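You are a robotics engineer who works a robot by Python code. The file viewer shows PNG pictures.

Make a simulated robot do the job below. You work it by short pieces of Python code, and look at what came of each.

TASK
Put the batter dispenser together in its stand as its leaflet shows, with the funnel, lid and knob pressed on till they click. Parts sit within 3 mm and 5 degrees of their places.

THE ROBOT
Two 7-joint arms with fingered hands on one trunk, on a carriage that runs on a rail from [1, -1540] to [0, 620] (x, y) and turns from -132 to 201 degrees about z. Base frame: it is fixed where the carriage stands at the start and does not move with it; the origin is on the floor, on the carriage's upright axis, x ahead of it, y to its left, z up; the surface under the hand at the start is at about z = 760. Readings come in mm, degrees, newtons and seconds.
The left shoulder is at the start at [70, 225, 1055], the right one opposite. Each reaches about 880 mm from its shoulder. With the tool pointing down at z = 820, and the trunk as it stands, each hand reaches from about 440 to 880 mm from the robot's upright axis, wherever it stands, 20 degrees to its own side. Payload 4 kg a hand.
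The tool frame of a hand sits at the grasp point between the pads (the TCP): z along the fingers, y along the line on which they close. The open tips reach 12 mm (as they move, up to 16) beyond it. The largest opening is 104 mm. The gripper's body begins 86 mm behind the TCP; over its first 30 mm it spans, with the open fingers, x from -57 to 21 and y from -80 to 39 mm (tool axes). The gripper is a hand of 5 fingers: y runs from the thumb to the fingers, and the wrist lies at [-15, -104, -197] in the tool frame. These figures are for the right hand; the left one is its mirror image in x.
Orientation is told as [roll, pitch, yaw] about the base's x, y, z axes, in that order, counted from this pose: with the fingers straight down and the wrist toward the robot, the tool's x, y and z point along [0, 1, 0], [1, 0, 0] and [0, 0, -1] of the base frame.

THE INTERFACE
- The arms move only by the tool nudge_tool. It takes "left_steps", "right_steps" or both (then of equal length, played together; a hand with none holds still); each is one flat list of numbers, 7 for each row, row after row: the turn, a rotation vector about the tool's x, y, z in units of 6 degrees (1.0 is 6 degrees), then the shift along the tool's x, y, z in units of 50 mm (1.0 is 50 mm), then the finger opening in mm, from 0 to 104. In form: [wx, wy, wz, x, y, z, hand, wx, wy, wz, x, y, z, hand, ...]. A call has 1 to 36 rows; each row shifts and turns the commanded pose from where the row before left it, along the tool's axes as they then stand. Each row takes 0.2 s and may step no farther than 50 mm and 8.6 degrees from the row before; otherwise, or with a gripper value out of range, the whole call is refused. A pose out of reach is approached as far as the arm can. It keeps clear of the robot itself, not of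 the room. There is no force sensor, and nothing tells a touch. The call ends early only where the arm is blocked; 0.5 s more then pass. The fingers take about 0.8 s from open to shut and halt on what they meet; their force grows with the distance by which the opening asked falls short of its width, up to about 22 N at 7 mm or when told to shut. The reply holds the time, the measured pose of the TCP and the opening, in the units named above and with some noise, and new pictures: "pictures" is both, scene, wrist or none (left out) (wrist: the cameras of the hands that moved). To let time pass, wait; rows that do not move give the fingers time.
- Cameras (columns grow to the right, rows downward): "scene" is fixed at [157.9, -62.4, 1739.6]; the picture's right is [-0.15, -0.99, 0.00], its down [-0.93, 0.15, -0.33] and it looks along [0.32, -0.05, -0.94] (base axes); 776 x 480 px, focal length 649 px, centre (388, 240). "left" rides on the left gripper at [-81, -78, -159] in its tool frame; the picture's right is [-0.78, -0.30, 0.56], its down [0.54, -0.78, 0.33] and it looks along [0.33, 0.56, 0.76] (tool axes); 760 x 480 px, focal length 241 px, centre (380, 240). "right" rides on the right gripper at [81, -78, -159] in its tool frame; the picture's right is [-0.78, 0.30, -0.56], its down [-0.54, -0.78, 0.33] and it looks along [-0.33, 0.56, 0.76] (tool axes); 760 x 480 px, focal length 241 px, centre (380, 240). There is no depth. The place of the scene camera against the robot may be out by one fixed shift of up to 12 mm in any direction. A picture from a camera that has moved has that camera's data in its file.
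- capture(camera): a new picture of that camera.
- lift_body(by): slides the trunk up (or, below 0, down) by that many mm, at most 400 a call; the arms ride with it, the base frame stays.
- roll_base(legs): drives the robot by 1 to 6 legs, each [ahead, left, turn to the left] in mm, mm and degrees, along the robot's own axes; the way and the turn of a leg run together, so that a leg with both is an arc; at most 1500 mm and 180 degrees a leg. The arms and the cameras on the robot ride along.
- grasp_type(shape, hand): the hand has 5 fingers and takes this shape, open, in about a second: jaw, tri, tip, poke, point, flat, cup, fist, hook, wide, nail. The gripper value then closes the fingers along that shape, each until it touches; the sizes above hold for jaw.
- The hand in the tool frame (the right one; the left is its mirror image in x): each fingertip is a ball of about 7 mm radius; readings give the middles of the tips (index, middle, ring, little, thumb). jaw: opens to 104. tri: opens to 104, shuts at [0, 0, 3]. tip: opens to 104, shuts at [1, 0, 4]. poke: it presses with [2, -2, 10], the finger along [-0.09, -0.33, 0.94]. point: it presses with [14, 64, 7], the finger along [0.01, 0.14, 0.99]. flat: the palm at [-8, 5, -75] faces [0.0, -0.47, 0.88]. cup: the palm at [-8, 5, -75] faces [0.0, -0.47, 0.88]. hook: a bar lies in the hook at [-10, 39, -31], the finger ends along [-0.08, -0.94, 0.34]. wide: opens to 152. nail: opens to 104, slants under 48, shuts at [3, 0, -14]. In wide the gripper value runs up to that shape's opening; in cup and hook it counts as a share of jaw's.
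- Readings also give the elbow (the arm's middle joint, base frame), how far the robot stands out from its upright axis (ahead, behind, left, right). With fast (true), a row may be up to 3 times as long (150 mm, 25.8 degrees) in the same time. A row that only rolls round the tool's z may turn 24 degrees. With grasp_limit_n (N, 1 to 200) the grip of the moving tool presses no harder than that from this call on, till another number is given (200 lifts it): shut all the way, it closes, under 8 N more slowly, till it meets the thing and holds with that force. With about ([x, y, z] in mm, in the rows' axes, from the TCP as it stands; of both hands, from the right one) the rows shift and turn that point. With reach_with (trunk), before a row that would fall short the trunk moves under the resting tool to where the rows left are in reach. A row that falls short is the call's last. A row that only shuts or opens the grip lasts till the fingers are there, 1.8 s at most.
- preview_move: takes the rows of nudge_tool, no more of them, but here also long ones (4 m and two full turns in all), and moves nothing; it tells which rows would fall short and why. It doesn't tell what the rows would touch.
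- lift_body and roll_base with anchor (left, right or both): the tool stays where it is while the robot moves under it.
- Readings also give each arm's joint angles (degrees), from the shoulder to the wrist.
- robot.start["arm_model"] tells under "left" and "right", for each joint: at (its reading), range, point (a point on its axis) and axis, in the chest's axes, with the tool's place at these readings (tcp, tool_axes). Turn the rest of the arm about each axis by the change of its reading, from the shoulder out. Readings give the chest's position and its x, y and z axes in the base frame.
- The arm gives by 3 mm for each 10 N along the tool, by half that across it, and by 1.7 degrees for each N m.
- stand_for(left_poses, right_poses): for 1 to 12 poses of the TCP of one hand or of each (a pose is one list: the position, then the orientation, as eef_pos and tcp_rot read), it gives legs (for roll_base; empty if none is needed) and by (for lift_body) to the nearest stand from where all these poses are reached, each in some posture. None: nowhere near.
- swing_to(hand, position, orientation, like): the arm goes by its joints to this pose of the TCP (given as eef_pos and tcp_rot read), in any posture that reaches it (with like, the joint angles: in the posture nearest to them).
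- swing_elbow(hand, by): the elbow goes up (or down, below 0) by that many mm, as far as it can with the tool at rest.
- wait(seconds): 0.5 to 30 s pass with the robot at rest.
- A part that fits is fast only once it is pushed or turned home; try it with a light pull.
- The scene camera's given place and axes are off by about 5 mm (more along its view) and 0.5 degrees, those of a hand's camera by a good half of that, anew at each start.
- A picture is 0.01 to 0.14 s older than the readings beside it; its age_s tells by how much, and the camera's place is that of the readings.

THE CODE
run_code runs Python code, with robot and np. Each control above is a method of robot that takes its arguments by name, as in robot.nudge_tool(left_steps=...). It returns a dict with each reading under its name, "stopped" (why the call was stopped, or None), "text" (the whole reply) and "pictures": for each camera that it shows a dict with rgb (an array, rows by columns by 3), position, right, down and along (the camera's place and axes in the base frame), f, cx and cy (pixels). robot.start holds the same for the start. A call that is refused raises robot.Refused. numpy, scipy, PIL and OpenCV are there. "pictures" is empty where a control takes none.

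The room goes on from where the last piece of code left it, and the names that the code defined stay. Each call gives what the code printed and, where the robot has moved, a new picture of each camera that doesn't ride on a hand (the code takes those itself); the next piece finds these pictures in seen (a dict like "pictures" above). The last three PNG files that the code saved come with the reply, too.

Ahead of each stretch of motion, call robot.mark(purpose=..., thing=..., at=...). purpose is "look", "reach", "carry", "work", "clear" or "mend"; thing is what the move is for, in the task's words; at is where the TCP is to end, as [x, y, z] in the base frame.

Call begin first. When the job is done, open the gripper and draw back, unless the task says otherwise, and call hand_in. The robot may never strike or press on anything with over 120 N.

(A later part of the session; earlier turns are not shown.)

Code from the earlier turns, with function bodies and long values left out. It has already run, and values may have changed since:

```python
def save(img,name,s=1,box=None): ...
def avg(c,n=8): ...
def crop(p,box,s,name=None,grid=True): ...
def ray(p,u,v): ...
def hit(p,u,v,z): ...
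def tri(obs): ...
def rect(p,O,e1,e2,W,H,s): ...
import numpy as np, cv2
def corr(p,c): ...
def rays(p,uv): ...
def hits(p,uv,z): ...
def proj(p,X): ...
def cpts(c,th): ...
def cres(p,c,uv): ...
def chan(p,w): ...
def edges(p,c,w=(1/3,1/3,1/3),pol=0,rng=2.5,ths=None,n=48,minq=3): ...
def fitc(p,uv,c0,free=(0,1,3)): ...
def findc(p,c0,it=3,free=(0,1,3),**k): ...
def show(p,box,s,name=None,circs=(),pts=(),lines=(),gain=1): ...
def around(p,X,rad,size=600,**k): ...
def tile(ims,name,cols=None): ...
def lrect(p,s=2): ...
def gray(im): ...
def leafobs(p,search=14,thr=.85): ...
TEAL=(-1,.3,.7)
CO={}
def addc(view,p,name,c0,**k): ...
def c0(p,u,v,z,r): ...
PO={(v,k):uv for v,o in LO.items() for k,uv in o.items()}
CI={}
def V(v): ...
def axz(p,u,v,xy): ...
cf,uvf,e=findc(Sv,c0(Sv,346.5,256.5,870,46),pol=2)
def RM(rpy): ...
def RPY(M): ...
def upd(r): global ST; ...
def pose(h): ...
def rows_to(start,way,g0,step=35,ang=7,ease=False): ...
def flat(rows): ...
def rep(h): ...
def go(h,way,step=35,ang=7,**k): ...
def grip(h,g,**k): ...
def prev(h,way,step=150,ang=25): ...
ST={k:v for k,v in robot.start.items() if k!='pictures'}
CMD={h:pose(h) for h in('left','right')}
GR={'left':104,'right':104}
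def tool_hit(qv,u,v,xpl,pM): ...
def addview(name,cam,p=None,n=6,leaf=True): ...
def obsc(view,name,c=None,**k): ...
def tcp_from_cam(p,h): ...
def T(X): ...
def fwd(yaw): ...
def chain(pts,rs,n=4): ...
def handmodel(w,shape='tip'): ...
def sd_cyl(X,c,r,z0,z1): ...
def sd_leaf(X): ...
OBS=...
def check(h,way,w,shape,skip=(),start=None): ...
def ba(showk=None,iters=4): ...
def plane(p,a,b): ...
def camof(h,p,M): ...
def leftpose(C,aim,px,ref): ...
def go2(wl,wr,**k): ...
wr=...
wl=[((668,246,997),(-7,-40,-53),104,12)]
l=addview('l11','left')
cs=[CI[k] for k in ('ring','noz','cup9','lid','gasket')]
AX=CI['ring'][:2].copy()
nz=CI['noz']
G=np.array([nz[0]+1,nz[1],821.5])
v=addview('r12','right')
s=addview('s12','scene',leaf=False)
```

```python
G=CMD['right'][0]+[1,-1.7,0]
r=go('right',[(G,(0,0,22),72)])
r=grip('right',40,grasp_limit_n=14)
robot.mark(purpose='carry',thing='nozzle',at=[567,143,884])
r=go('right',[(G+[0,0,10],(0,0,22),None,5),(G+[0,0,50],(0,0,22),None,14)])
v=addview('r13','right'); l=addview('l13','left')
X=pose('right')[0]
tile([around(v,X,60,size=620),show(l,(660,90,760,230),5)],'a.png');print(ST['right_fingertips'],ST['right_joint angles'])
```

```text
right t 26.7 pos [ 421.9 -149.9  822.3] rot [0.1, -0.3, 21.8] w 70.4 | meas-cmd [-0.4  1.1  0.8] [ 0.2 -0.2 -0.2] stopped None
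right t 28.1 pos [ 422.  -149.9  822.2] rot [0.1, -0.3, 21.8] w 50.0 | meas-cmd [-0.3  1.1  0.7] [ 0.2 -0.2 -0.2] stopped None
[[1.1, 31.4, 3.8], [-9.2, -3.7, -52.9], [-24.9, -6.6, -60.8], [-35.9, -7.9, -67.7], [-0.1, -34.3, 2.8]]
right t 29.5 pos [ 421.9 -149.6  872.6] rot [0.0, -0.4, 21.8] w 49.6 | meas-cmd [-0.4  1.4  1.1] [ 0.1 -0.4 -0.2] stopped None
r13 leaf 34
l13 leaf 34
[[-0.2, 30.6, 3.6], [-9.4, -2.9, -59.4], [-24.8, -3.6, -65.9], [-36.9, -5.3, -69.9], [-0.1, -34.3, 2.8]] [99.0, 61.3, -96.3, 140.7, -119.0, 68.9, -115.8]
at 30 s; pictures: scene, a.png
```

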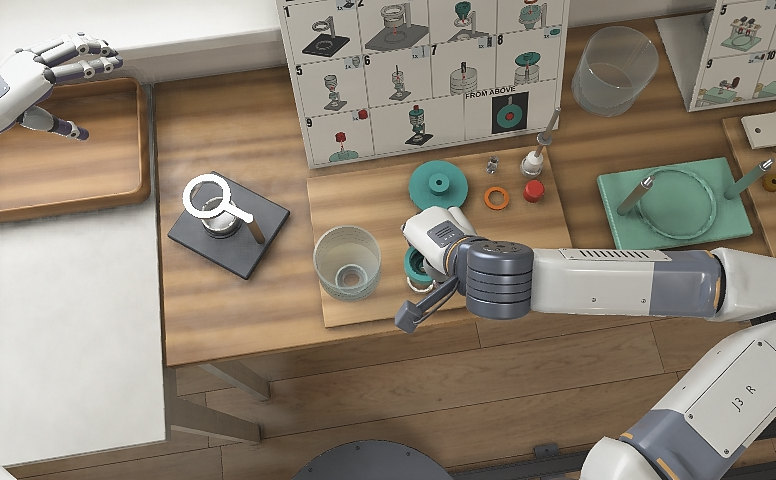

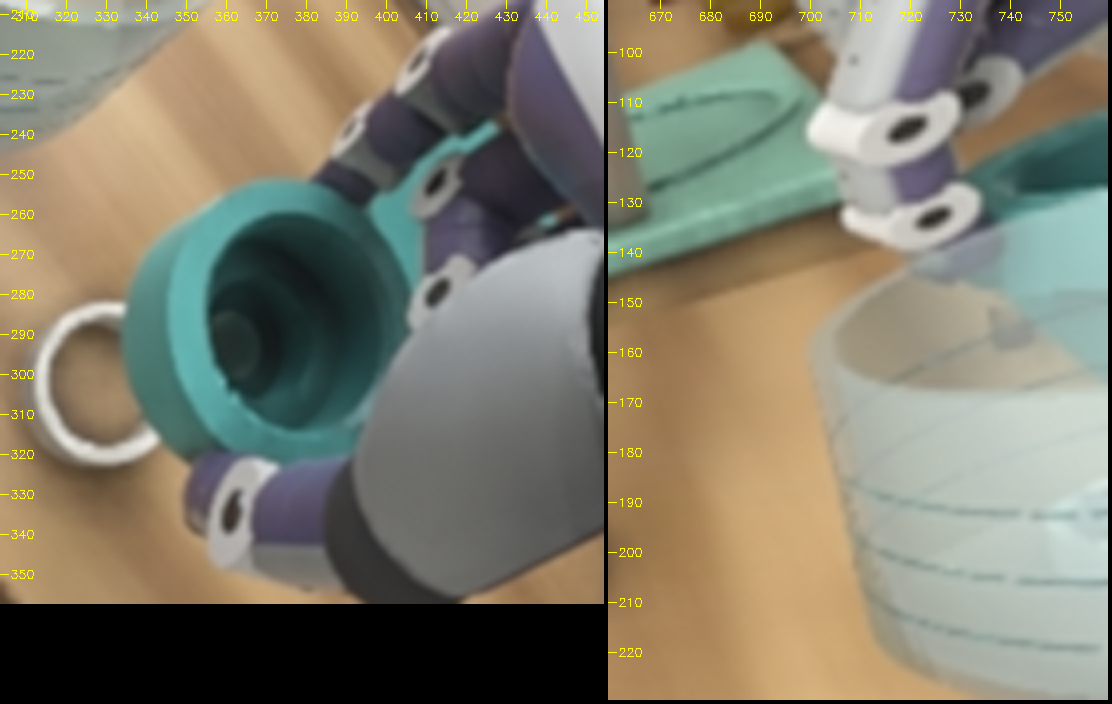

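```python
OBS.pop('noz')
wr=[((445,-140,915),(0,0,24),None,30),((515,-85,955),(0,0,28),None),((556,50,962),(0,0,33),None),((568,128,950),(0,0,35),None,28),((AX[0]+1.5,AX[1]-1,936),(0,0,35),None,10)]
check('right',wr,52,'tip')
r=go('right',wr); print(ST['right_elbow'],ST['right_joint angles'])
avg('right',2)
v=addview('r14','right'); l=addview('l14','left'); s=addview('s14','scene',leaf=False)
cc=[*AX,940,29]
tile([around(v,[*AX,905],80,size=750,circs=[cc,CI['ring']]),around(l,[*AX,905],70,size=750,circs=[cc,CI['ring']])],'a.png')
```

```text
[ 445 -140  915] {}
[515 -85 955] {}
[556  50 962] {}
[568 128 950] {}
[569. 142. 936.] {}
right t 33.0 pos [568.4 143.1 934.4] rot [0.0, -0.2, 34.9] w 49.6 | meas-cmd [-0.3  0.9 -1.6] [ 0.1 -0.2 -0.1] stopped None
[404.0, -237.7, 1123.2] [101.8, 5.4, -91.5, 83.1, -105.3, 64.6, -131.3]
r14 leaf 6
l14 leaf 12
at 33 s; pictures: scene, a.png
```

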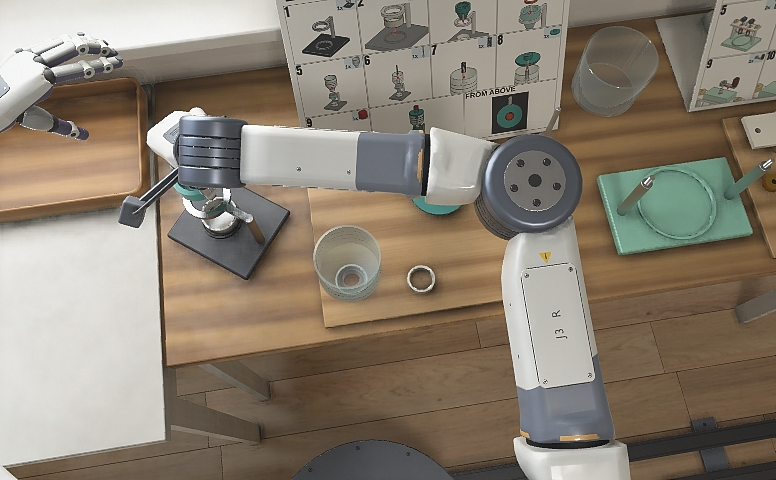

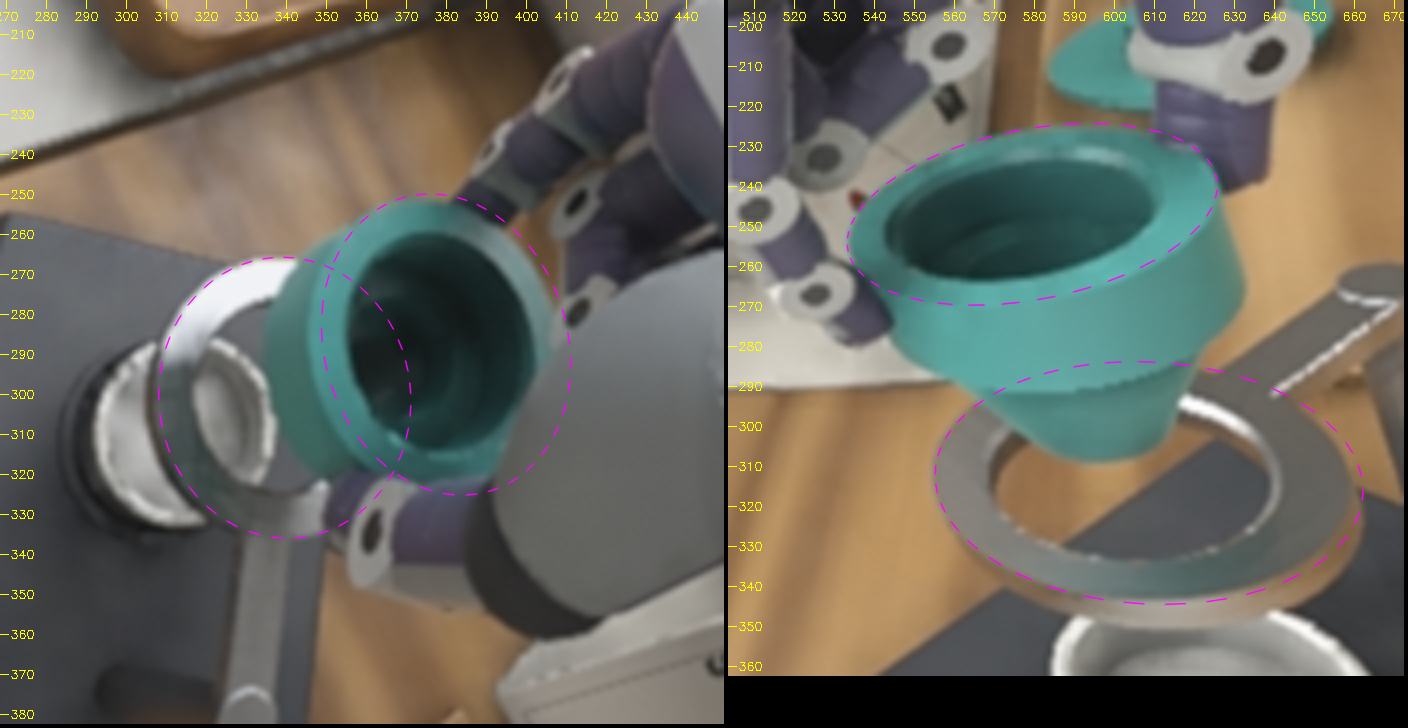

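```python
obsc('l14','ring',pol=0,rng=2.5,ths=np.r_[np.arange(0,200,6)],free=(0,1)); obsc('l14','cup9',pol=2,rng=3,ths=np.arange(20,200,6),free=(0,1))
PO['l14','post']=PO['l11','post']
obsc('r14','ring',pol=0,rng=3,ths=np.arange(60,200,6),free=(0,1)); obsc('r14','cup9',pol=2,rng=3,ths=np.arange(110,230,6),free=(0,1))
cc=[*AX,938.5,29]
obsc('l14','noz14',cc,w=TEAL,pol=-1,rng=3,ths=np.r_[np.arange(-100,0,5)],free=(0,1))
CO['l14','noz14']=np.vstack([CO['l14','noz14'],edges(V('l14'),CI['noz14'],pol=0,rng=2,ths=np.arange(60,170,5),minq=1)])
obsc('r14','noz14',cc,pol=0,rng=4,ths=np.r_[np.arange(60,200,5)],free=(0,1),minq=1)
ba(['ring','noz14','cup9'])
AX=CI['ring'][:2].copy(); c=CI['noz14']
tile([around(V('r14'),[*AX,915],60,size=750,circs=[c,CI['ring']],pts=[CO['r14','noz14']]),around(V('l14'),[*AX,915],55,size=750,circs=[c,c-[0,0,20,0],c-[0,0,20,7],c-[0,0,58,19]],pts=[CO['l14','noz14']])],'a.png')
```

```text
l14 ring [568.3 142.5 868.3  34.3] 25 0.44
l14 cup9 [568.  143.5 797.   26.4] 24 0.33
r14 ring [565.9 143.4 868.3  34.3] 13 0.16
r14 cup9 [565.8 143.4 797.   26.4] 17 0.4
l14 noz14 [567.9 141.6 938.5  29. ] 20 0.14
r14 noz14 [565.2 143.5 938.5  29. ] 22 0.41
rms 0.206 {'scene': [-4.83, 2.69, 8.16, 0.28, 0.08, 0.23], 'left': [0.43, -0.7, 1.79, -0.22, 0.19, 0.31], 'right': [-0.89, 0.55, -0.12, 0.01, -0.04, -0.09]}
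  {'l13': [0.37, 0.26, 0.07, 0.0, 0.04, -0.07], 'r14': [0.34, 0.19, 0.38, 0.06, 0.07, -0.05], 'l14': [0.63, 0.7, 0.32, 0.07, -0.0, 0.0]}
cup9 [567.8 142.8 796.5  26.6] [0.6 0.6 0.7 0.1]
noz14 [566.6 142.6 938.6  29.3] [0.6 0.6 0.7 0.1]
ring [567.4 142.7 868.2  34.3] [0.6 0.6 0.7 0.1]
at 33 s; pictures: a.png
```

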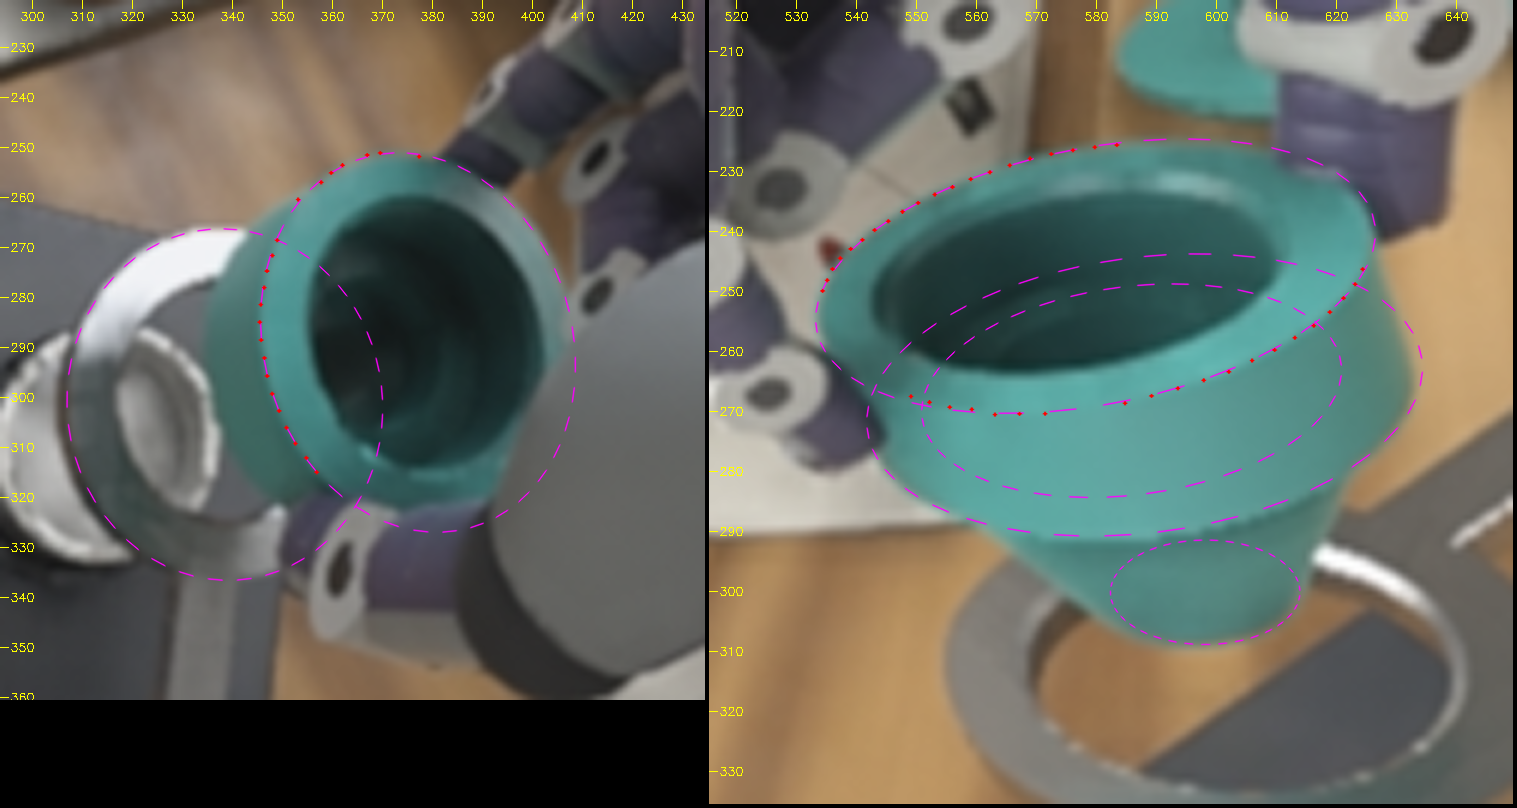

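```python
Pn=CMD['right'][0]+[0.8,0.1,0]
r=go('right',[((Pn[0],Pn[1],900),(0,0,35),None,12),((Pn[0],Pn[1],884.5),(0,0,35),None,4)])
avg('right',2)
v=addview('r15','right'); l=addview('l15','left')
cc=np.array([*AX,888.7,29.1])
tile([around(v,[*AX,880],60,size=750,circs=[cc,CI['ring']]),around(l,[*AX,875],55,size=750,circs=[cc,CI['ring']])],'a.png');print(ST['right_fingertips'])
```

```text
right t 34.9 pos [569.7 145.6 884.9] rot [0.0, -0.3, 35.0] w 48.8 | meas-cmd [0.2 3.3 0.4] [ 0.2 -0.2  0. ] stopped None
r15 leaf 3
l15 leaf 21
[[-0.6, 30.6, 3.5], [-9.4, -2.9, -59.4], [-24.8, -3.6, -65.9], [-36.9, -5.3, -69.9], [-0.3, -34.2, 2.9]]
at 35 s; pictures: scene, a.png
```

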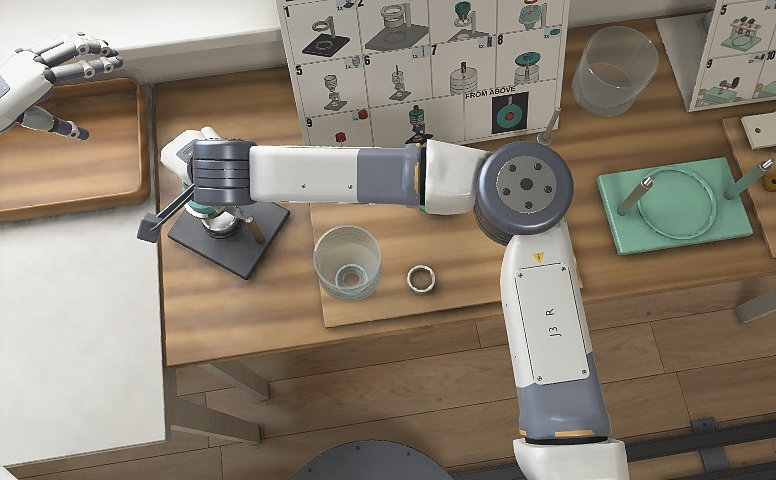

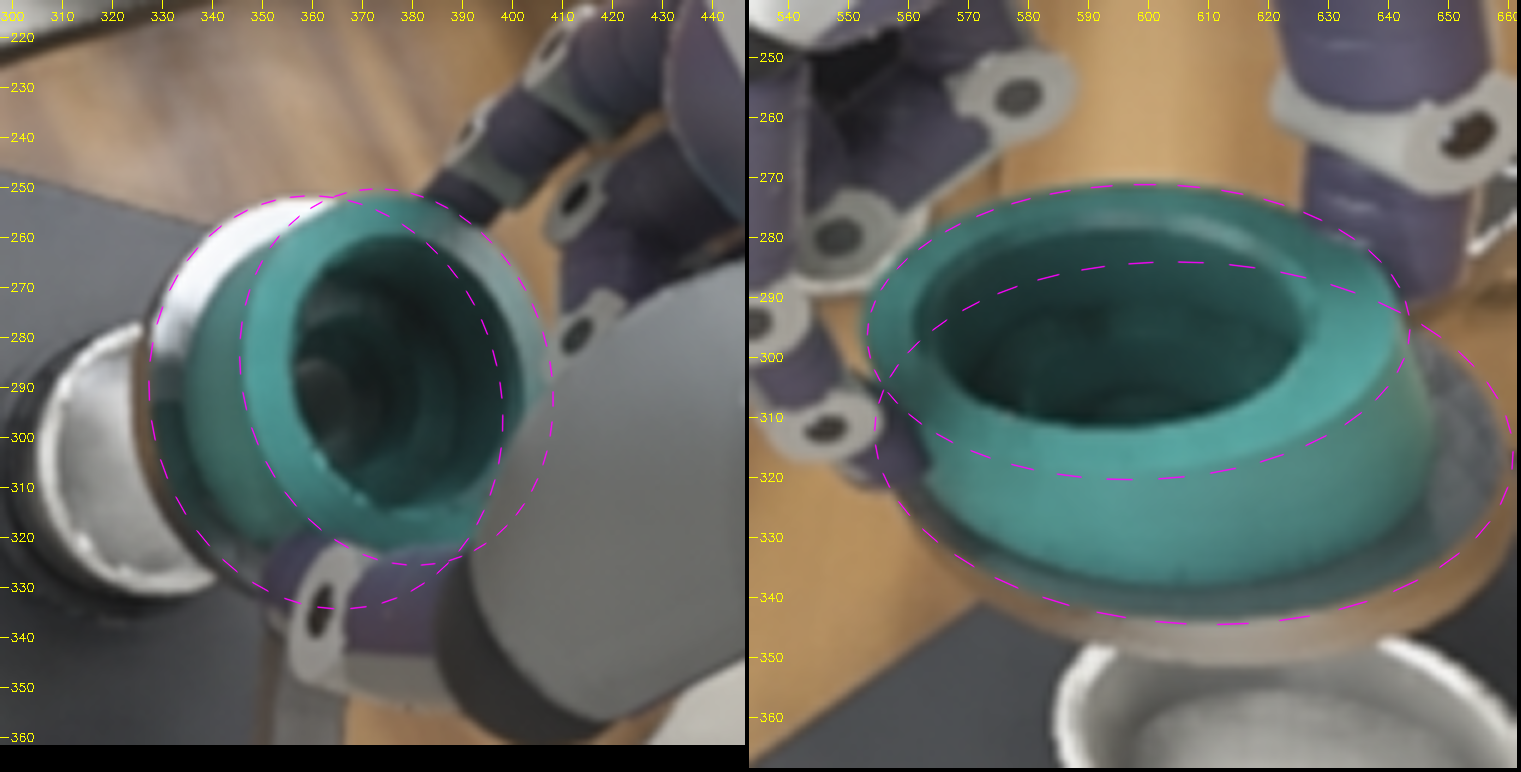

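```python
robot.mark(purpose='clear',thing='nozzle',at=[569,142,925])
Pn=CMD['right'][0].copy()
r=go('right',[(Pn+[0,0,.5],(0,0,35),62),(Pn+[0,0,1],(0,0,35),72),(Pn+[0,0,1],(0,0,35),74),(Pn+[0,0,12],(0,0,35),74),(Pn+[0,-4,42],(0,0,35),74,16)])
v=addview('r16','right'); l=addview('l16','left')
cc=np.array([*AX,888.7,29.1])
tile([around(v,[*AX,880],55,size=750,circs=[cc,CI['ring']]),around(l,[*AX,865],55,size=750,circs=[cc,CI['ring']])],'a.png')
Sv,Rv,Lv=V('s1'),V('right'),V('l11')
KN=tri([(Sv,534,187),(Rv,306,326.3),(Lv,632.5,160)]);SP=tri([(Sv,493,159),(Rv,292.5,275),(Lv,598.3,176.5)]);RT=tri([(Sv,557.5,108.5),(Rv,380,280),(Lv,578.7,100.7)]);RC=tri([(Sv,543.5,137),(Rv,346.5,292),(Lv,591.5,137.5)]);RP=tri([(Sv,534.5,157),(Rv,327.5,299.3),(Lv,600.8,161.3)])
for x in(KN,SP,RT,RC,RP):print(x)
print('board',tri([(V('s1'),306.5,178.3),(V('l11'),574.5,287),(V('r1'),340,277.5)]),tri([(V('scene'),324.5,326.5),(V('r11'),183.5,212.5)]))
OBS.update(rod=lambda X:np.minimum(sd_cyl(X,RC[0],4,768,958),np.minimum(sd_cyl(X,RC[0],12,872,877),sd_cyl(X,RC[0],16,768,810))),spring=lambda X:sd_cyl(X,SP[0],7.5,768,SP[0][2]),knob=lambda X:sd_cyl(X,KN[0],14.5,768,KN[0][2]),lid=lambda X:np.minimum(sd_cyl(X,CI['lid'],48,768,781),sd_cyl(X,CI['lid'],16,768,800)))
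gk=CI['gasket']
for yaw in(-60,-50,-40,-30,30,40,50,60):
    print(yaw,end=' ');check('right',[((gk[0],gk[1],778),(0,0,yaw),None)],50,'tip',skip=['table'],start=(np.array([gk[0],gk[1],850]),RM((0,0,yaw))))
```

```text
right t 37.6 pos [569.4 140.1 925.6] rot [-0.1, -0.2, 35.0] w 72.9 | meas-cmd [-0.1  1.8 -0.9] [ 0.  -0.2 -0. ] stopped None
r16 leaf 5
l16 leaf 16
(array([ 533.41901755, -350.46412673,  794.08494663]), [array([-0.1,  0.9]), array([ 0.2, -0.1]), array([-0.8, -0. ])])
(array([ 586.46837791, -294.37950273,  804.70644228]), [array([-0.1,  0.9]), array([-0.3,  0.6]), array([-1.5, -0. ])])
(array([ 579.99616467, -359.86190781,  953.3261664 ]), [array([-0.1,  0.1]), array([0.2, 0.1]), array([-0.,  0.])])
(array([ 581.03571751, -360.2629636 ,  869.08432493]), [array([0. , 0.5]), array([-0.1,  0.1]), array([-0.6,  0. ])])
(array([ 578.64256602, -358.51806065,  809.81471895]), [array([-0.2,  0.1]), array([0.2, 0.1]), array([-0., -0.])])
board (array([617.8502399 ,   3.16808964, 770.65593007]), [array([-0.4,  0. ]), array([1.1, 0.1]), array([ 0.8, -0.8])]) (array([373.75129527,   5.0780336 , 760.72558576]), [array([-0., -0.]), array([-0.,  0.])])
-60 [ 535. -293.  778.] {'lid': (19, (0, -39, -12)), 'rod': (16, (2, 41, -29)), 'spring': (28, (2, 41, -29)), 'knob': (8, (0, 40, -12))}
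-50 [ 535. -293.  778.] {'lid': (26, (0, -39, -12)), 'rod': (17, (1, 41, -20)), 'spring': (21, (2, 41, -29)), 'knob': (11, (-28, 28, -36))}
-40 [ 535. -293.  778.] {'rod': (20, (0, 40, -12)), 'spring': (14, (2, 41, -29)), 'knob': (11, (-28, 28, -36))}
-30 [ 535. -293.  778.] {'rod': (22, (-28, 28, -36)), 'spring': (7, (2, 41, -29)), 'knob': (12, (-28, 28, -36))}
30 [ 535. -293.  778.] {'lid': (16, (0, 37, -7)), 'rod': (14, (-41, 16, -86)), 'spring': (4, (-28, 28, -36)), 'knob': (23, (-28, 2, -36))}
40 [ 535. -293.  778.] {'lid': (10, (0, 37, -7)), 'rod': (15, (-37, -5, -98)), 'spring': (2, (-28, 28, -36)), 'knob': (19, (0, -42, -19))}
50 [ 535. -293.  778.] {'lid': (6, (0, 37, -7)), 'rod': (14, (-35, -17, -103)), 'spring': (2, (-28, 28, -36)), 'knob': (12, (0, -42, -19))}
60 [ 535. -293.  778.] {'lid': (3, (0, 37, -7)), 'rod': (12, (-32, -28, -107)), 'spring': (5, (-28, 28, -36)), 'knob': (5, (0, -42, -19))}
at 38 s; pictures: scene, a.png
```

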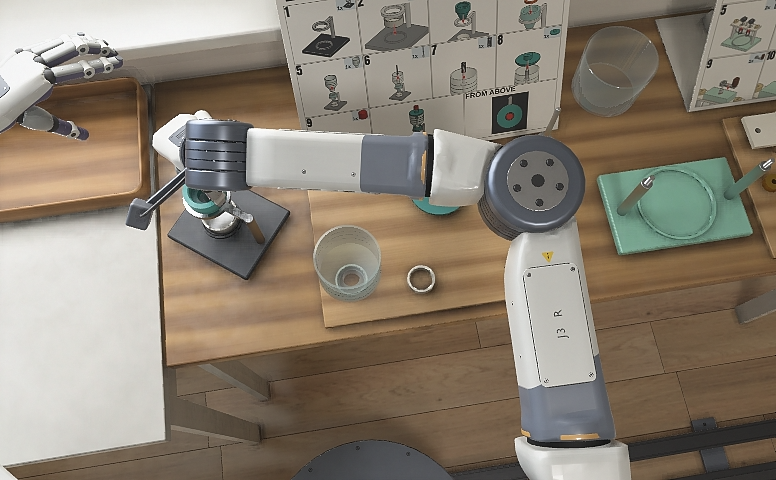

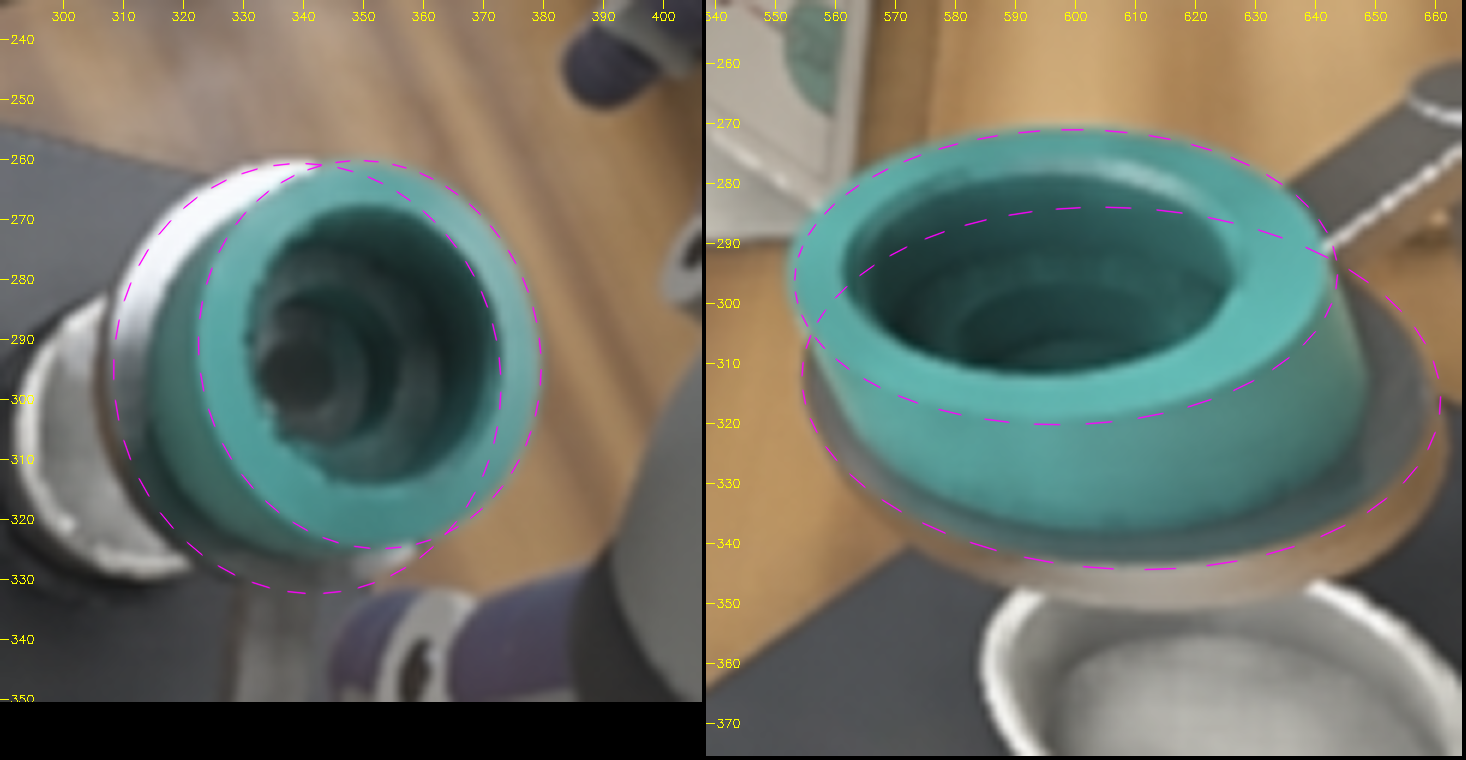

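```python
def fixleft(k):
    obsc(k,'cup9',pol=2,rng=3,ths=np.arange(20,200,6),free=(0,1)); PO[k,'post']=PO['l11','post']
fixleft('l16'); obsc('l16','ring',pol=0,rng=2,ths=np.r_[np.arange(50,200,6)],free=(0,1))
obsc('l16','nozS',cc,w=TEAL,pol=-1,rng=3,ths=np.r_[np.arange(-150,20,5)],free=(0,1))
obsc('r16','nozS',cc,w=TEAL,pol=-1,rng=3,ths=np.r_[np.arange(-110,50,5)],free=(0,1)); obsc('r16','cup9',pol=2,rng=3,ths=np.arange(120,230,6),free=(0,1))
ba(['nozS','ring','gasket'])
gk=CI['gasket'].copy()
OBS['nozS']=lambda X:sd_cyl(X,AX,29.5,830,889)
robot.mark(purpose='reach',thing='gasket',at=[535,-293,778])
r=upd(robot.grasp_type(shape='nail',hand='right')); GR['right']=104; print(ST['right_fingertips'])
wr=[((562,40,950),(0,0,15),90),((540,-190,905),(0,0,-28),60),((gk[0]-6,gk[1]+12,845),(0,0,-45),50,30),((gk[0],gk[1],812),(0,0,-45),50,14)]
check('right',wr,60,'tip'); prev('right',wr)
r=go('right',wr); print(ST['right_elbow'],ST['right_joint angles'],ST['right_fingertips'])
avg('right',2)
v=addview('r17','right'); l=addview('l17','left'); s=addview('s17','scene',leaf=False)
tile([around(v,gk,80,size=750,circs=[gk,CI['lid']]),around(l,gk+[0,0,30,0],90,size=750,circs=[gk])],'a.png')
```

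```text
l16 cup9 [567.8 142.8 796.5  26.6] 25 0.36
l16 ring [568.3 142.3 868.2  34.3] 18 0.28
l16 nozS [568.4 141.8 888.7  29.1] 34 0.15
r16 nozS [567.1 142.9 888.7  29.1] 32 0.11
r16 cup9 [566.8 143.  796.5  26.6] 17 0.4
rms 0.211 {'scene': [-4.73, 2.51, 8.33, 0.28, 0.1, 0.23], 'left': [0.78, -0.67, 1.82, -0.18, 0.2, 0.31], 'right': [-0.71, 0.69, -0.2, 0.03, -0.0, -0.11]}
  {'l15': [0.27, 0.29, -0.1, 0.0, 0.02, -0.05], 'r16': [-0.07, -0.08, -0.07, -0.02, 0.13, -0.08], 'l16': [0.64, 0.43, 0.05, 0.05, -0.03, -0.0]}
gasket [ 534.6 -293.4  773.9   19.6] [0.8 0.8 1.6 0.1]
nozS [567.8 142.2 889.2  28.9] [0.6 0.6 0.7 0.2]
ring [567.5 142.3 868.2  34.3] [0.5 0.5 0.6 0.1]
[[0.6, 57.6, 0.8], [-9.3, -3.3, -47.2], [-24.9, -7.2, -54.5], [-35.9, -8.1, -61.8], [0.0, -59.4, 1.8]]
[562  40 950] {'nozS': (27, (0, 37, 4))}
[ 540 -190  905] {}
[ 529. -281.  845.] {}
[ 535. -293.  812.] {'rod': (19, (0, 41, -7)), 'spring': (21, (0, 37, 4)), 'knob': (23, (0, 37, 4))}
every row is in reach
right fingertips at the last pose, as now bent (base frame): [[575.0, -333.0, 810.0], [525.0, -296.0, 859.0], [511.0, -305.0, 867.0], [503.0, -312.0, 874.0], [492.0, -250.0, 810.0]]
right t 42.5 pos [ 533.6 -291.8  811.8] rot [0.1, 0.1, -45.0] w 43.9 | meas-cmd [-1.   1.6 -0.2] [ 0.1  0.  -0. ] stopped None
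[280.4, -491.3, 1077.9] [98.2, 54.8, -108.7, 116.3, -126.4, 88.9, -69.7] [[1.4, 25.7, -12.9], [-8.2, -3.5, -50.3], [-25.0, -6.5, -58.0], [-36.1, -8.4, -63.5], [1.4, -27.3, -11.9]]
r17 leaf 8
l17 leaf 34
at 43 s; pictures: scene, a.png
```

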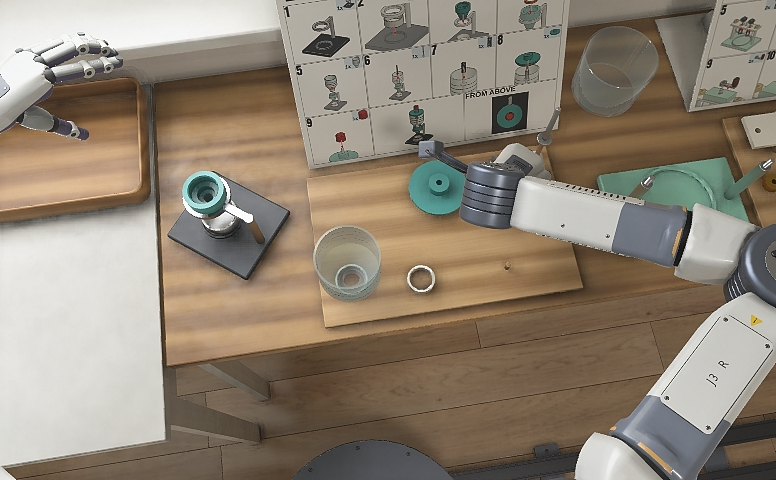

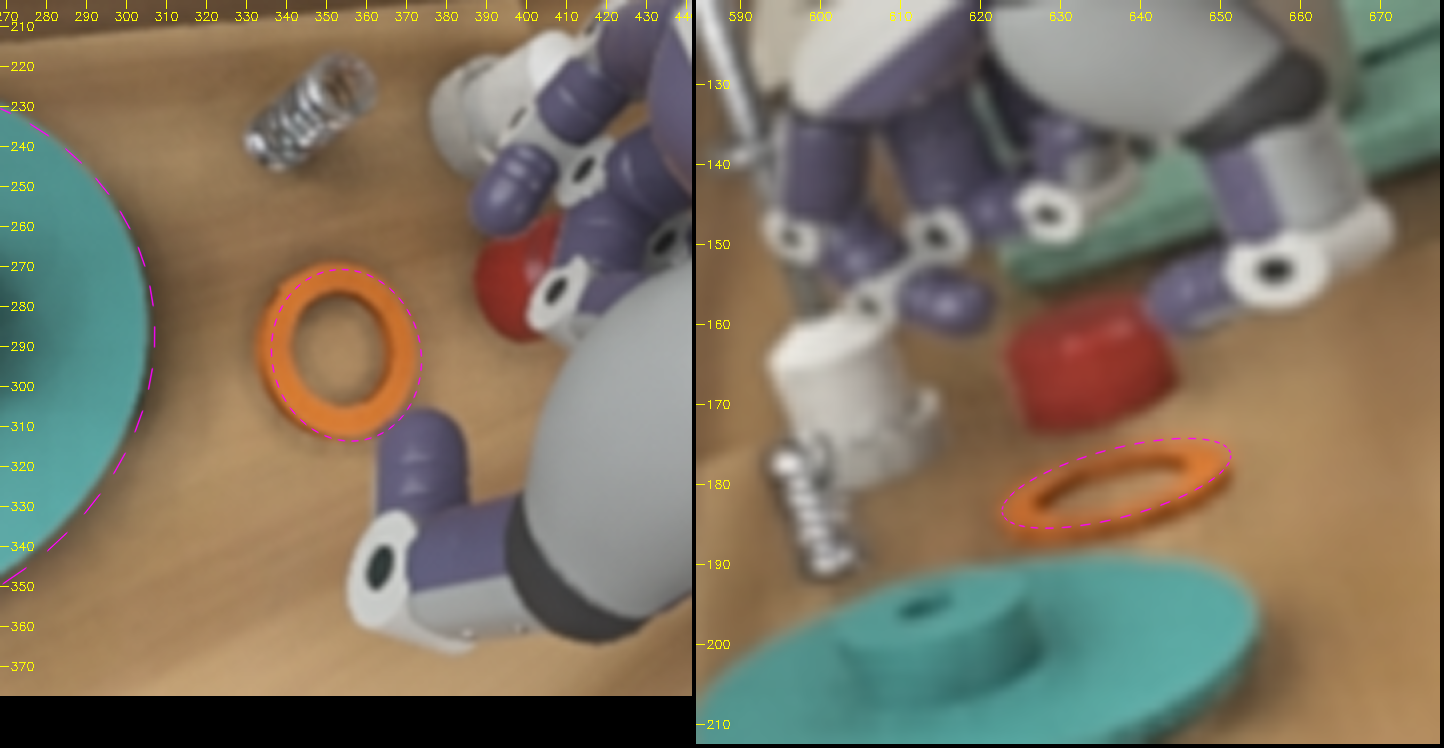

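```python
fixleft('l17')
ORG=(1,0,-1)
obsc('r17','gasket',w=ORG,pol=-1,rng=3.5,ths=np.arange(-130,50,6),free=(0,1))
gi=np.array([*CI['gasket'][:3],13.]); obsc('r17','gasketi',gi,w=ORG,pol=1,rng=3.5,ths=np.arange(0,180,6)); obsc('scene','gasketi',gi,w=ORG,pol=1,rng=2,ths=np.arange(80,260,6))
obsc('l17','gasket',w=ORG,pol=-1,rng=2,ths=np.arange(-170,-10,8),free=(0,1)); 
CO['scene','gasket']=edges(V('scene'),CI['gasket'],w=ORG,pol=-1,rng=1.5,ths=np.arange(-120,60,6))
obsc('r17','lid',w=TEAL,pol=-1,rng=3.5,ths=np.arange(-170,-20,6),free=(0,1)); PO['l17','lidhole']=np.array([613,195.3])
ba(['gasket','gasketi','lid'])
p,M=pose('right'); v,l=V('r17'),V('l17')
for n_,a,b in [('thIP',(363,345),(656.5,153)),('midDIP',(407,276),(628,146)),('midPIP',(414,245.5),(614,148.5)),('idxDIP',(398,233),(605.5,157.5)),('thtip',(374,316),(645,157)),('idxtip',(394,253),(616,157.5))]:
    X,e=tri([(v,*a),(l,*b)]); print(n_,(M.T@(X-p)).round(1),e)
print('spring top',tri([(V('scene'),493,159),(v,354.5,225),(V('right'),292.5,275)]),'bottom',tri([(V('scene'),490,168),(v,337,238),(l,600.5,188)]))
kz=794
tile([around(v,[535,-310,780],70,size=900,circs=[CI['gasket'],CI['gasketi'],CI['gasket']-[0,0,4,0],[*KN[0],14.5],[*KN[0][:2],768,14.5],[*SP[0],7],[*SP[0][:2],768,7]])],'a.png')
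show(V('l11'),(585,150,665,200),16,'b.png',circs=[CI['gasket'],CI['gasket']-[0,0,4,0],[*KN[0],14.5],[*KN[0][:2],768,14.5],[*SP[0],7],[*SP[0][:2],768,7]]);
```

```text
l17 cup9 [567.8 142.4 796.5  26.6] 25 0.34
r17 gasket [ 536.3 -292.2  773.9   19.6] 30 0.16
r17 gasketi [ 536.  -292.   773.9   13.2] 30 0.05
scene gasketi [ 534.2 -293.4  773.9   12.9] 30 0.11
l17 gasket [ 535.5 -294.1  773.9   19.6] 19 0.27
r17 lid [ 566.6 -202.7  780.1   47.4] 25 0.15
rms 0.212 {'scene': [-4.39, 2.36, 9.16, 0.3, 0.06, 0.17], 'left': [0.77, -0.63, 2.14, -0.2, 0.17, 0.27], 'right': [-0.49, 0.5, 0.25, 0.05, -0.02, -0.15]}
  {'l16': [0.63, 0.51, -0.07, 0.04, -0.04, 0.01], 'r17': [0.6, 0.73, 0.72, -0.08, 0.05, 0.06], 'l17': [0.1, 0.26, 0.22, 0.02, 0.04, 0.01]}
gasket [ 535.4 -293.   774.2   19.5] [0.6 0.6 0.8 0.1]
gasketi [ 535.2 -293.   773.9   13.1] [0.6 0.7 1.1 0.2]
lid [ 565.7 -203.5  780.4   47.5] [0.6 0.5 0.7 0.1]
thIP [  5.6 -49.  -20.7] [array([0.1, 0.2]), array([-0.1,  0. ])]
midDIP [ -2.4   0.8 -34.7] [array([0. , 0.1]), array([-0.,  0.])]
midPIP [ -2.9  28.8 -32.1] [array([0. , 0.1]), array([-0.1,  0. ])]
idxDIP [  6.8  40.8 -19. ] [array([-0. , -0.2]), array([ 0.1, -0. ])]
thtip [  0.8 -26.5 -12.2] [array([-0.6, -1.2]), array([ 0.7, -0.3])]
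idxtip [  2.2  24.7 -15. ] [array([-0. , -0.1]), array([ 0.1, -0. ])]
spring top (array([ 587.0657363 , -293.79326902,  807.84765769]), [array([-0.1,  0.2]), array([ 0.1, -0.5]), array([-0. ,  0.1])]) bottom (array([ 587.10090081, -293.02292567,  776.51275539]), [array([-0.5, -0.1]), array([ 1. , -0.8]), array([0.6, 0.2])])
at 43 s; pictures: a.png, b.png
```

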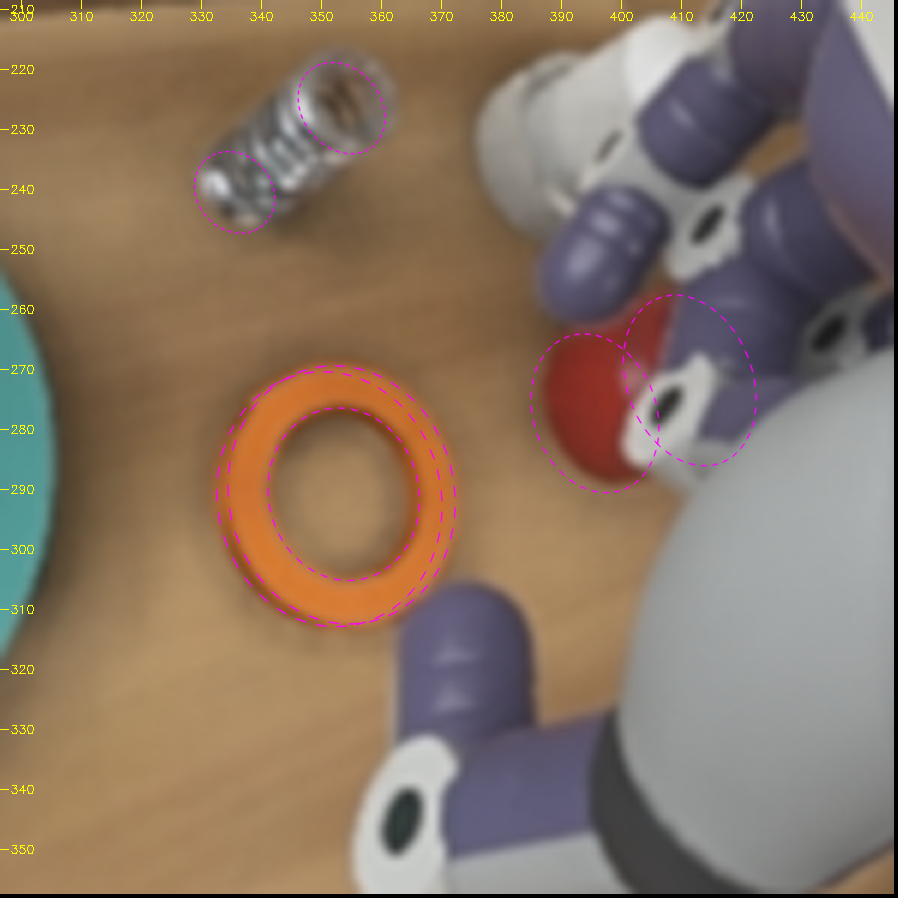

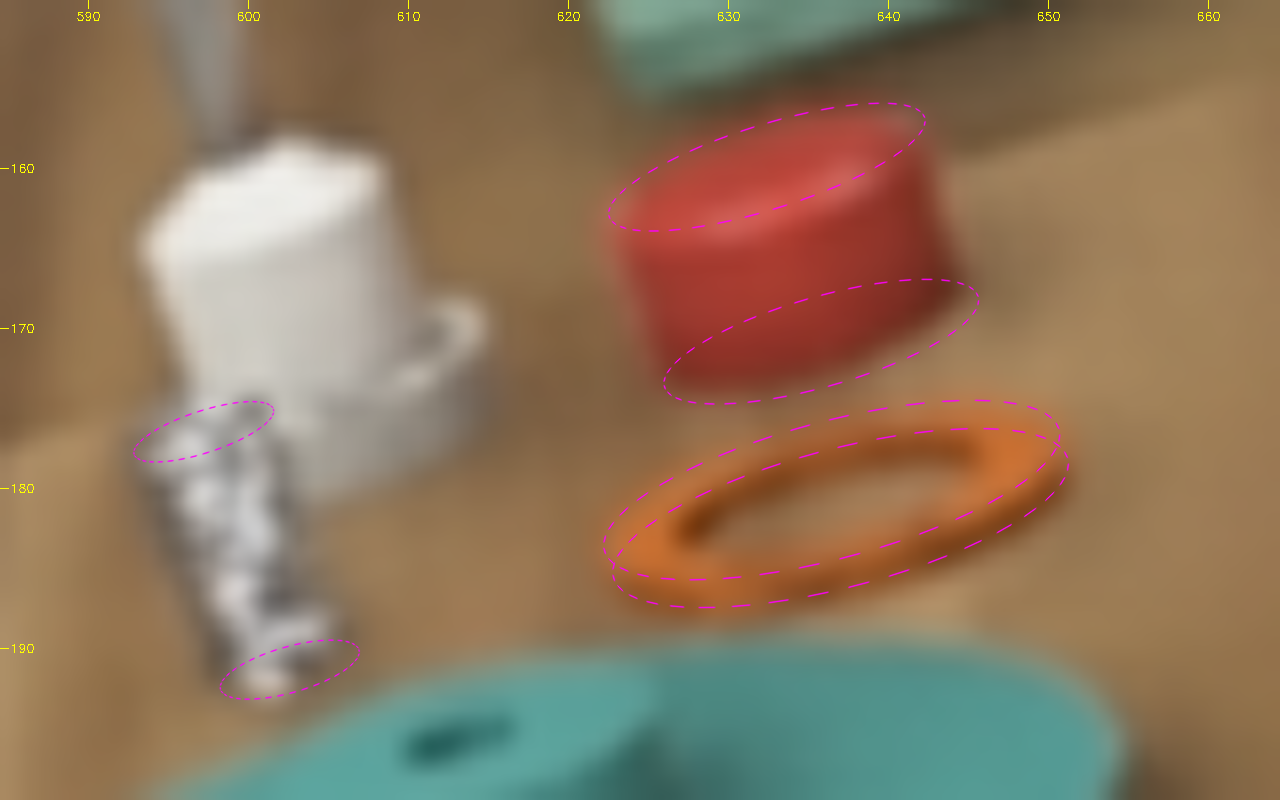

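```python
_hm=handmodel
def handmodel(w,shape='tip'):
    if shape!='nail': return _hm(w,shape)
    H=_hm(w,'tip')[24:]; y=w/2+5
    H=np.vstack([H,chain([(1,y,-12.5),(1,y+14,-19),(3,y+24,-42),(7,30,-76)],[7.5,8,9,11]),chain([(1,-y,-12),(0,-y-22,-21),(0,-y-20,-50),(0,-30,-75)],[8,10,13,19])]); return H
gk=CI['gasket'].copy(); SPt=np.array([587.1,-293.6,807]); KNt=np.array([534,-350.5,793.5])
OBS.update(spring=lambda X:sd_cyl(X,SPt,7.5,768,807),knob=lambda X:sd_cyl(X,KNt,14.5,768,794))
for yaw in(-60,-55,-50,-45,-40,-35,-30):
    print(yaw,end=' ');check('right',[((gk[0],gk[1],764),(0,0,yaw),None)],49,'nail',skip=['table'],start=(np.array([gk[0],gk[1],800]),RM((0,0,yaw))))
```

```text
-60 [ 535. -293.  764.] {'lid': (14, (0, -52, -21)), 'rod': (3, (3, 54, -42)), 'spring': (29, (1, 30, -12)), 'knob': (0, (-28, 28, -36))}
-55 [ 535. -293.  764.] {'lid': (19, (0, -52, -21)), 'rod': (3, (3, 54, -42)), 'spring': (25, (4, 46, -53)), 'knob': (-1, (-28, 28, -36))}
-50 [ 535. -293.  764.] {'lid': (23, (0, -52, -21)), 'rod': (5, (3, 54, -42)), 'spring': (21, (4, 46, -53)), 'knob': (-2, (-28, 28, -36))}
-45 [ 535. -293.  764.] {'lid': (27, (0, -44, -18)), 'rod': (7, (3, 54, -42)), 'spring': (18, (4, 46, -53)), 'knob': (-2, (-28, 28, -36))}
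-40 [ 535. -293.  764.] {'rod': (10, (3, 54, -42)), 'spring': (14, (4, 46, -53)), 'knob': (-2, (-28, 28, -36))}
-35 [ 535. -293.  764.] {'rod': (14, (3, 54, -42)), 'spring': (11, (4, 46, -53)), 'knob': (-1, (-28, 28, -36))}
-30 [ 535. -293.  764.] {'rod': (18, (3, 54, -42)), 'spring': (7, (2, 50, -34)), 'knob': (1, (-28, 28, -36))}
at 43 s; pictures: none, as the robot has not moved
```

```python
print('ringPIP',tool_hit(V('r17'),434.5,264,-19.5,pose('right')))
Mg=RM((0,0,-40))
G=np.array([gk[0],gk[1],764.5])-Mg@np.array([1.4,-0.8,0])+[0.5,-1,0]
r=go('right',[(G+[0,0,24],(0,0,-40),56,14),(G+[0,0,7],(0,0,-40),56,7)])
avg('right',2)
v=addview('r18','right'); l=addview('l18','left');print(ST['right_fingertips'])
tile([around(v,[535,-305,780],60,size=750,circs=[gk]),around(l,gk+[0,0,20,0],70,size=750,circs=[gk])],'a.png')
```

```text
ringPIP [-19.5  19.7 -39.8]
right t 44.0 pos [ 535.8 -295.   770.8] rot [0.0, 0.1, -40.3] w 56.0 | meas-cmd [ 0.2  0.6 -0.7] [ 0.1  0.1 -0.3] stopped None
r18 leaf 7
l18 leaf 35
[[0.7, 35.6, -7.7], [-8.7, -3.9, -46.6], [-25.0, -7.1, -55.1], [-36.6, -7.0, -62.2], [-0.4, -36.0, -9.0]]
at 44 s; pictures: scene, a.png
```

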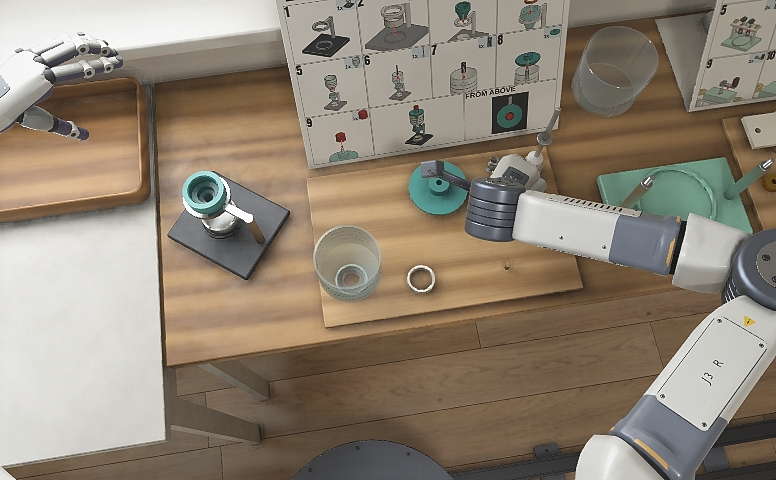

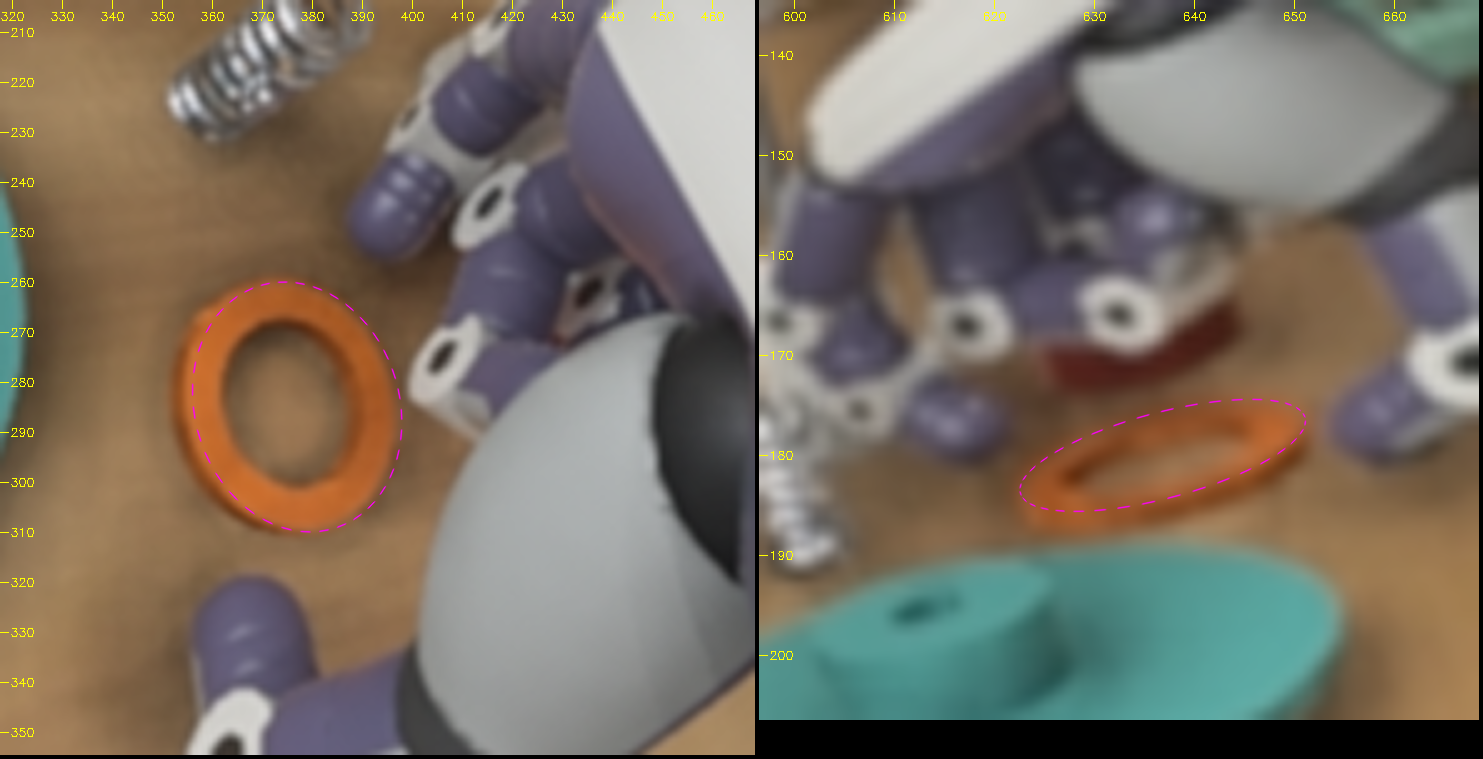

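```python
Pn=CMD['right'][0].copy()+[-.5,.3,0]
r=go('right',[((Pn[0],Pn[1],768.5),(0,0,-40),52),((Pn[0],Pn[1],765.5),(0,0,-40),50),((Pn[0],Pn[1],763),(0,0,-40),50)]);print(ST['right_fingertips'])
r=grip('right',0,grasp_limit_n=5)
v=addview('r19','right',leaf=False); l=addview('l19','left',leaf=False)
tile([around(v,[535,-300,780],50,size=750,circs=[gk]),around(l,gk+[0,0,10,0],60,size=750,circs=[gk])],'a.png')
```

```text
right t 45.2 pos [ 534.8 -294.7  762.3] rot [0.1, 0.0, -40.2] w 49.1 | meas-cmd [-0.3  0.6 -0.7] [ 0.1 -0.1 -0.2] stopped None
[[0.9, 29.3, -12.5], [-8.7, -3.9, -46.6], [-24.8, -7.8, -56.1], [-35.8, -7.7, -62.2], [0.7, -31.3, -14.4]]
right t 45.9 pos [ 534.2 -293.8  762.8] rot [0.0, 0.0, -40.3] w 36.8 | meas-cmd [-0.9  1.5 -0.2] [-0.  -0.  -0.3] stopped None
[[1.6, 23.1, -13.4], [-8.7, -3.9, -46.6], [-24.8, -6.8, -55.1], [-36.9, -8.3, -62.6], [0.8, -25.6, -15.4]]
at 46 s; pictures: scene, a.png
```

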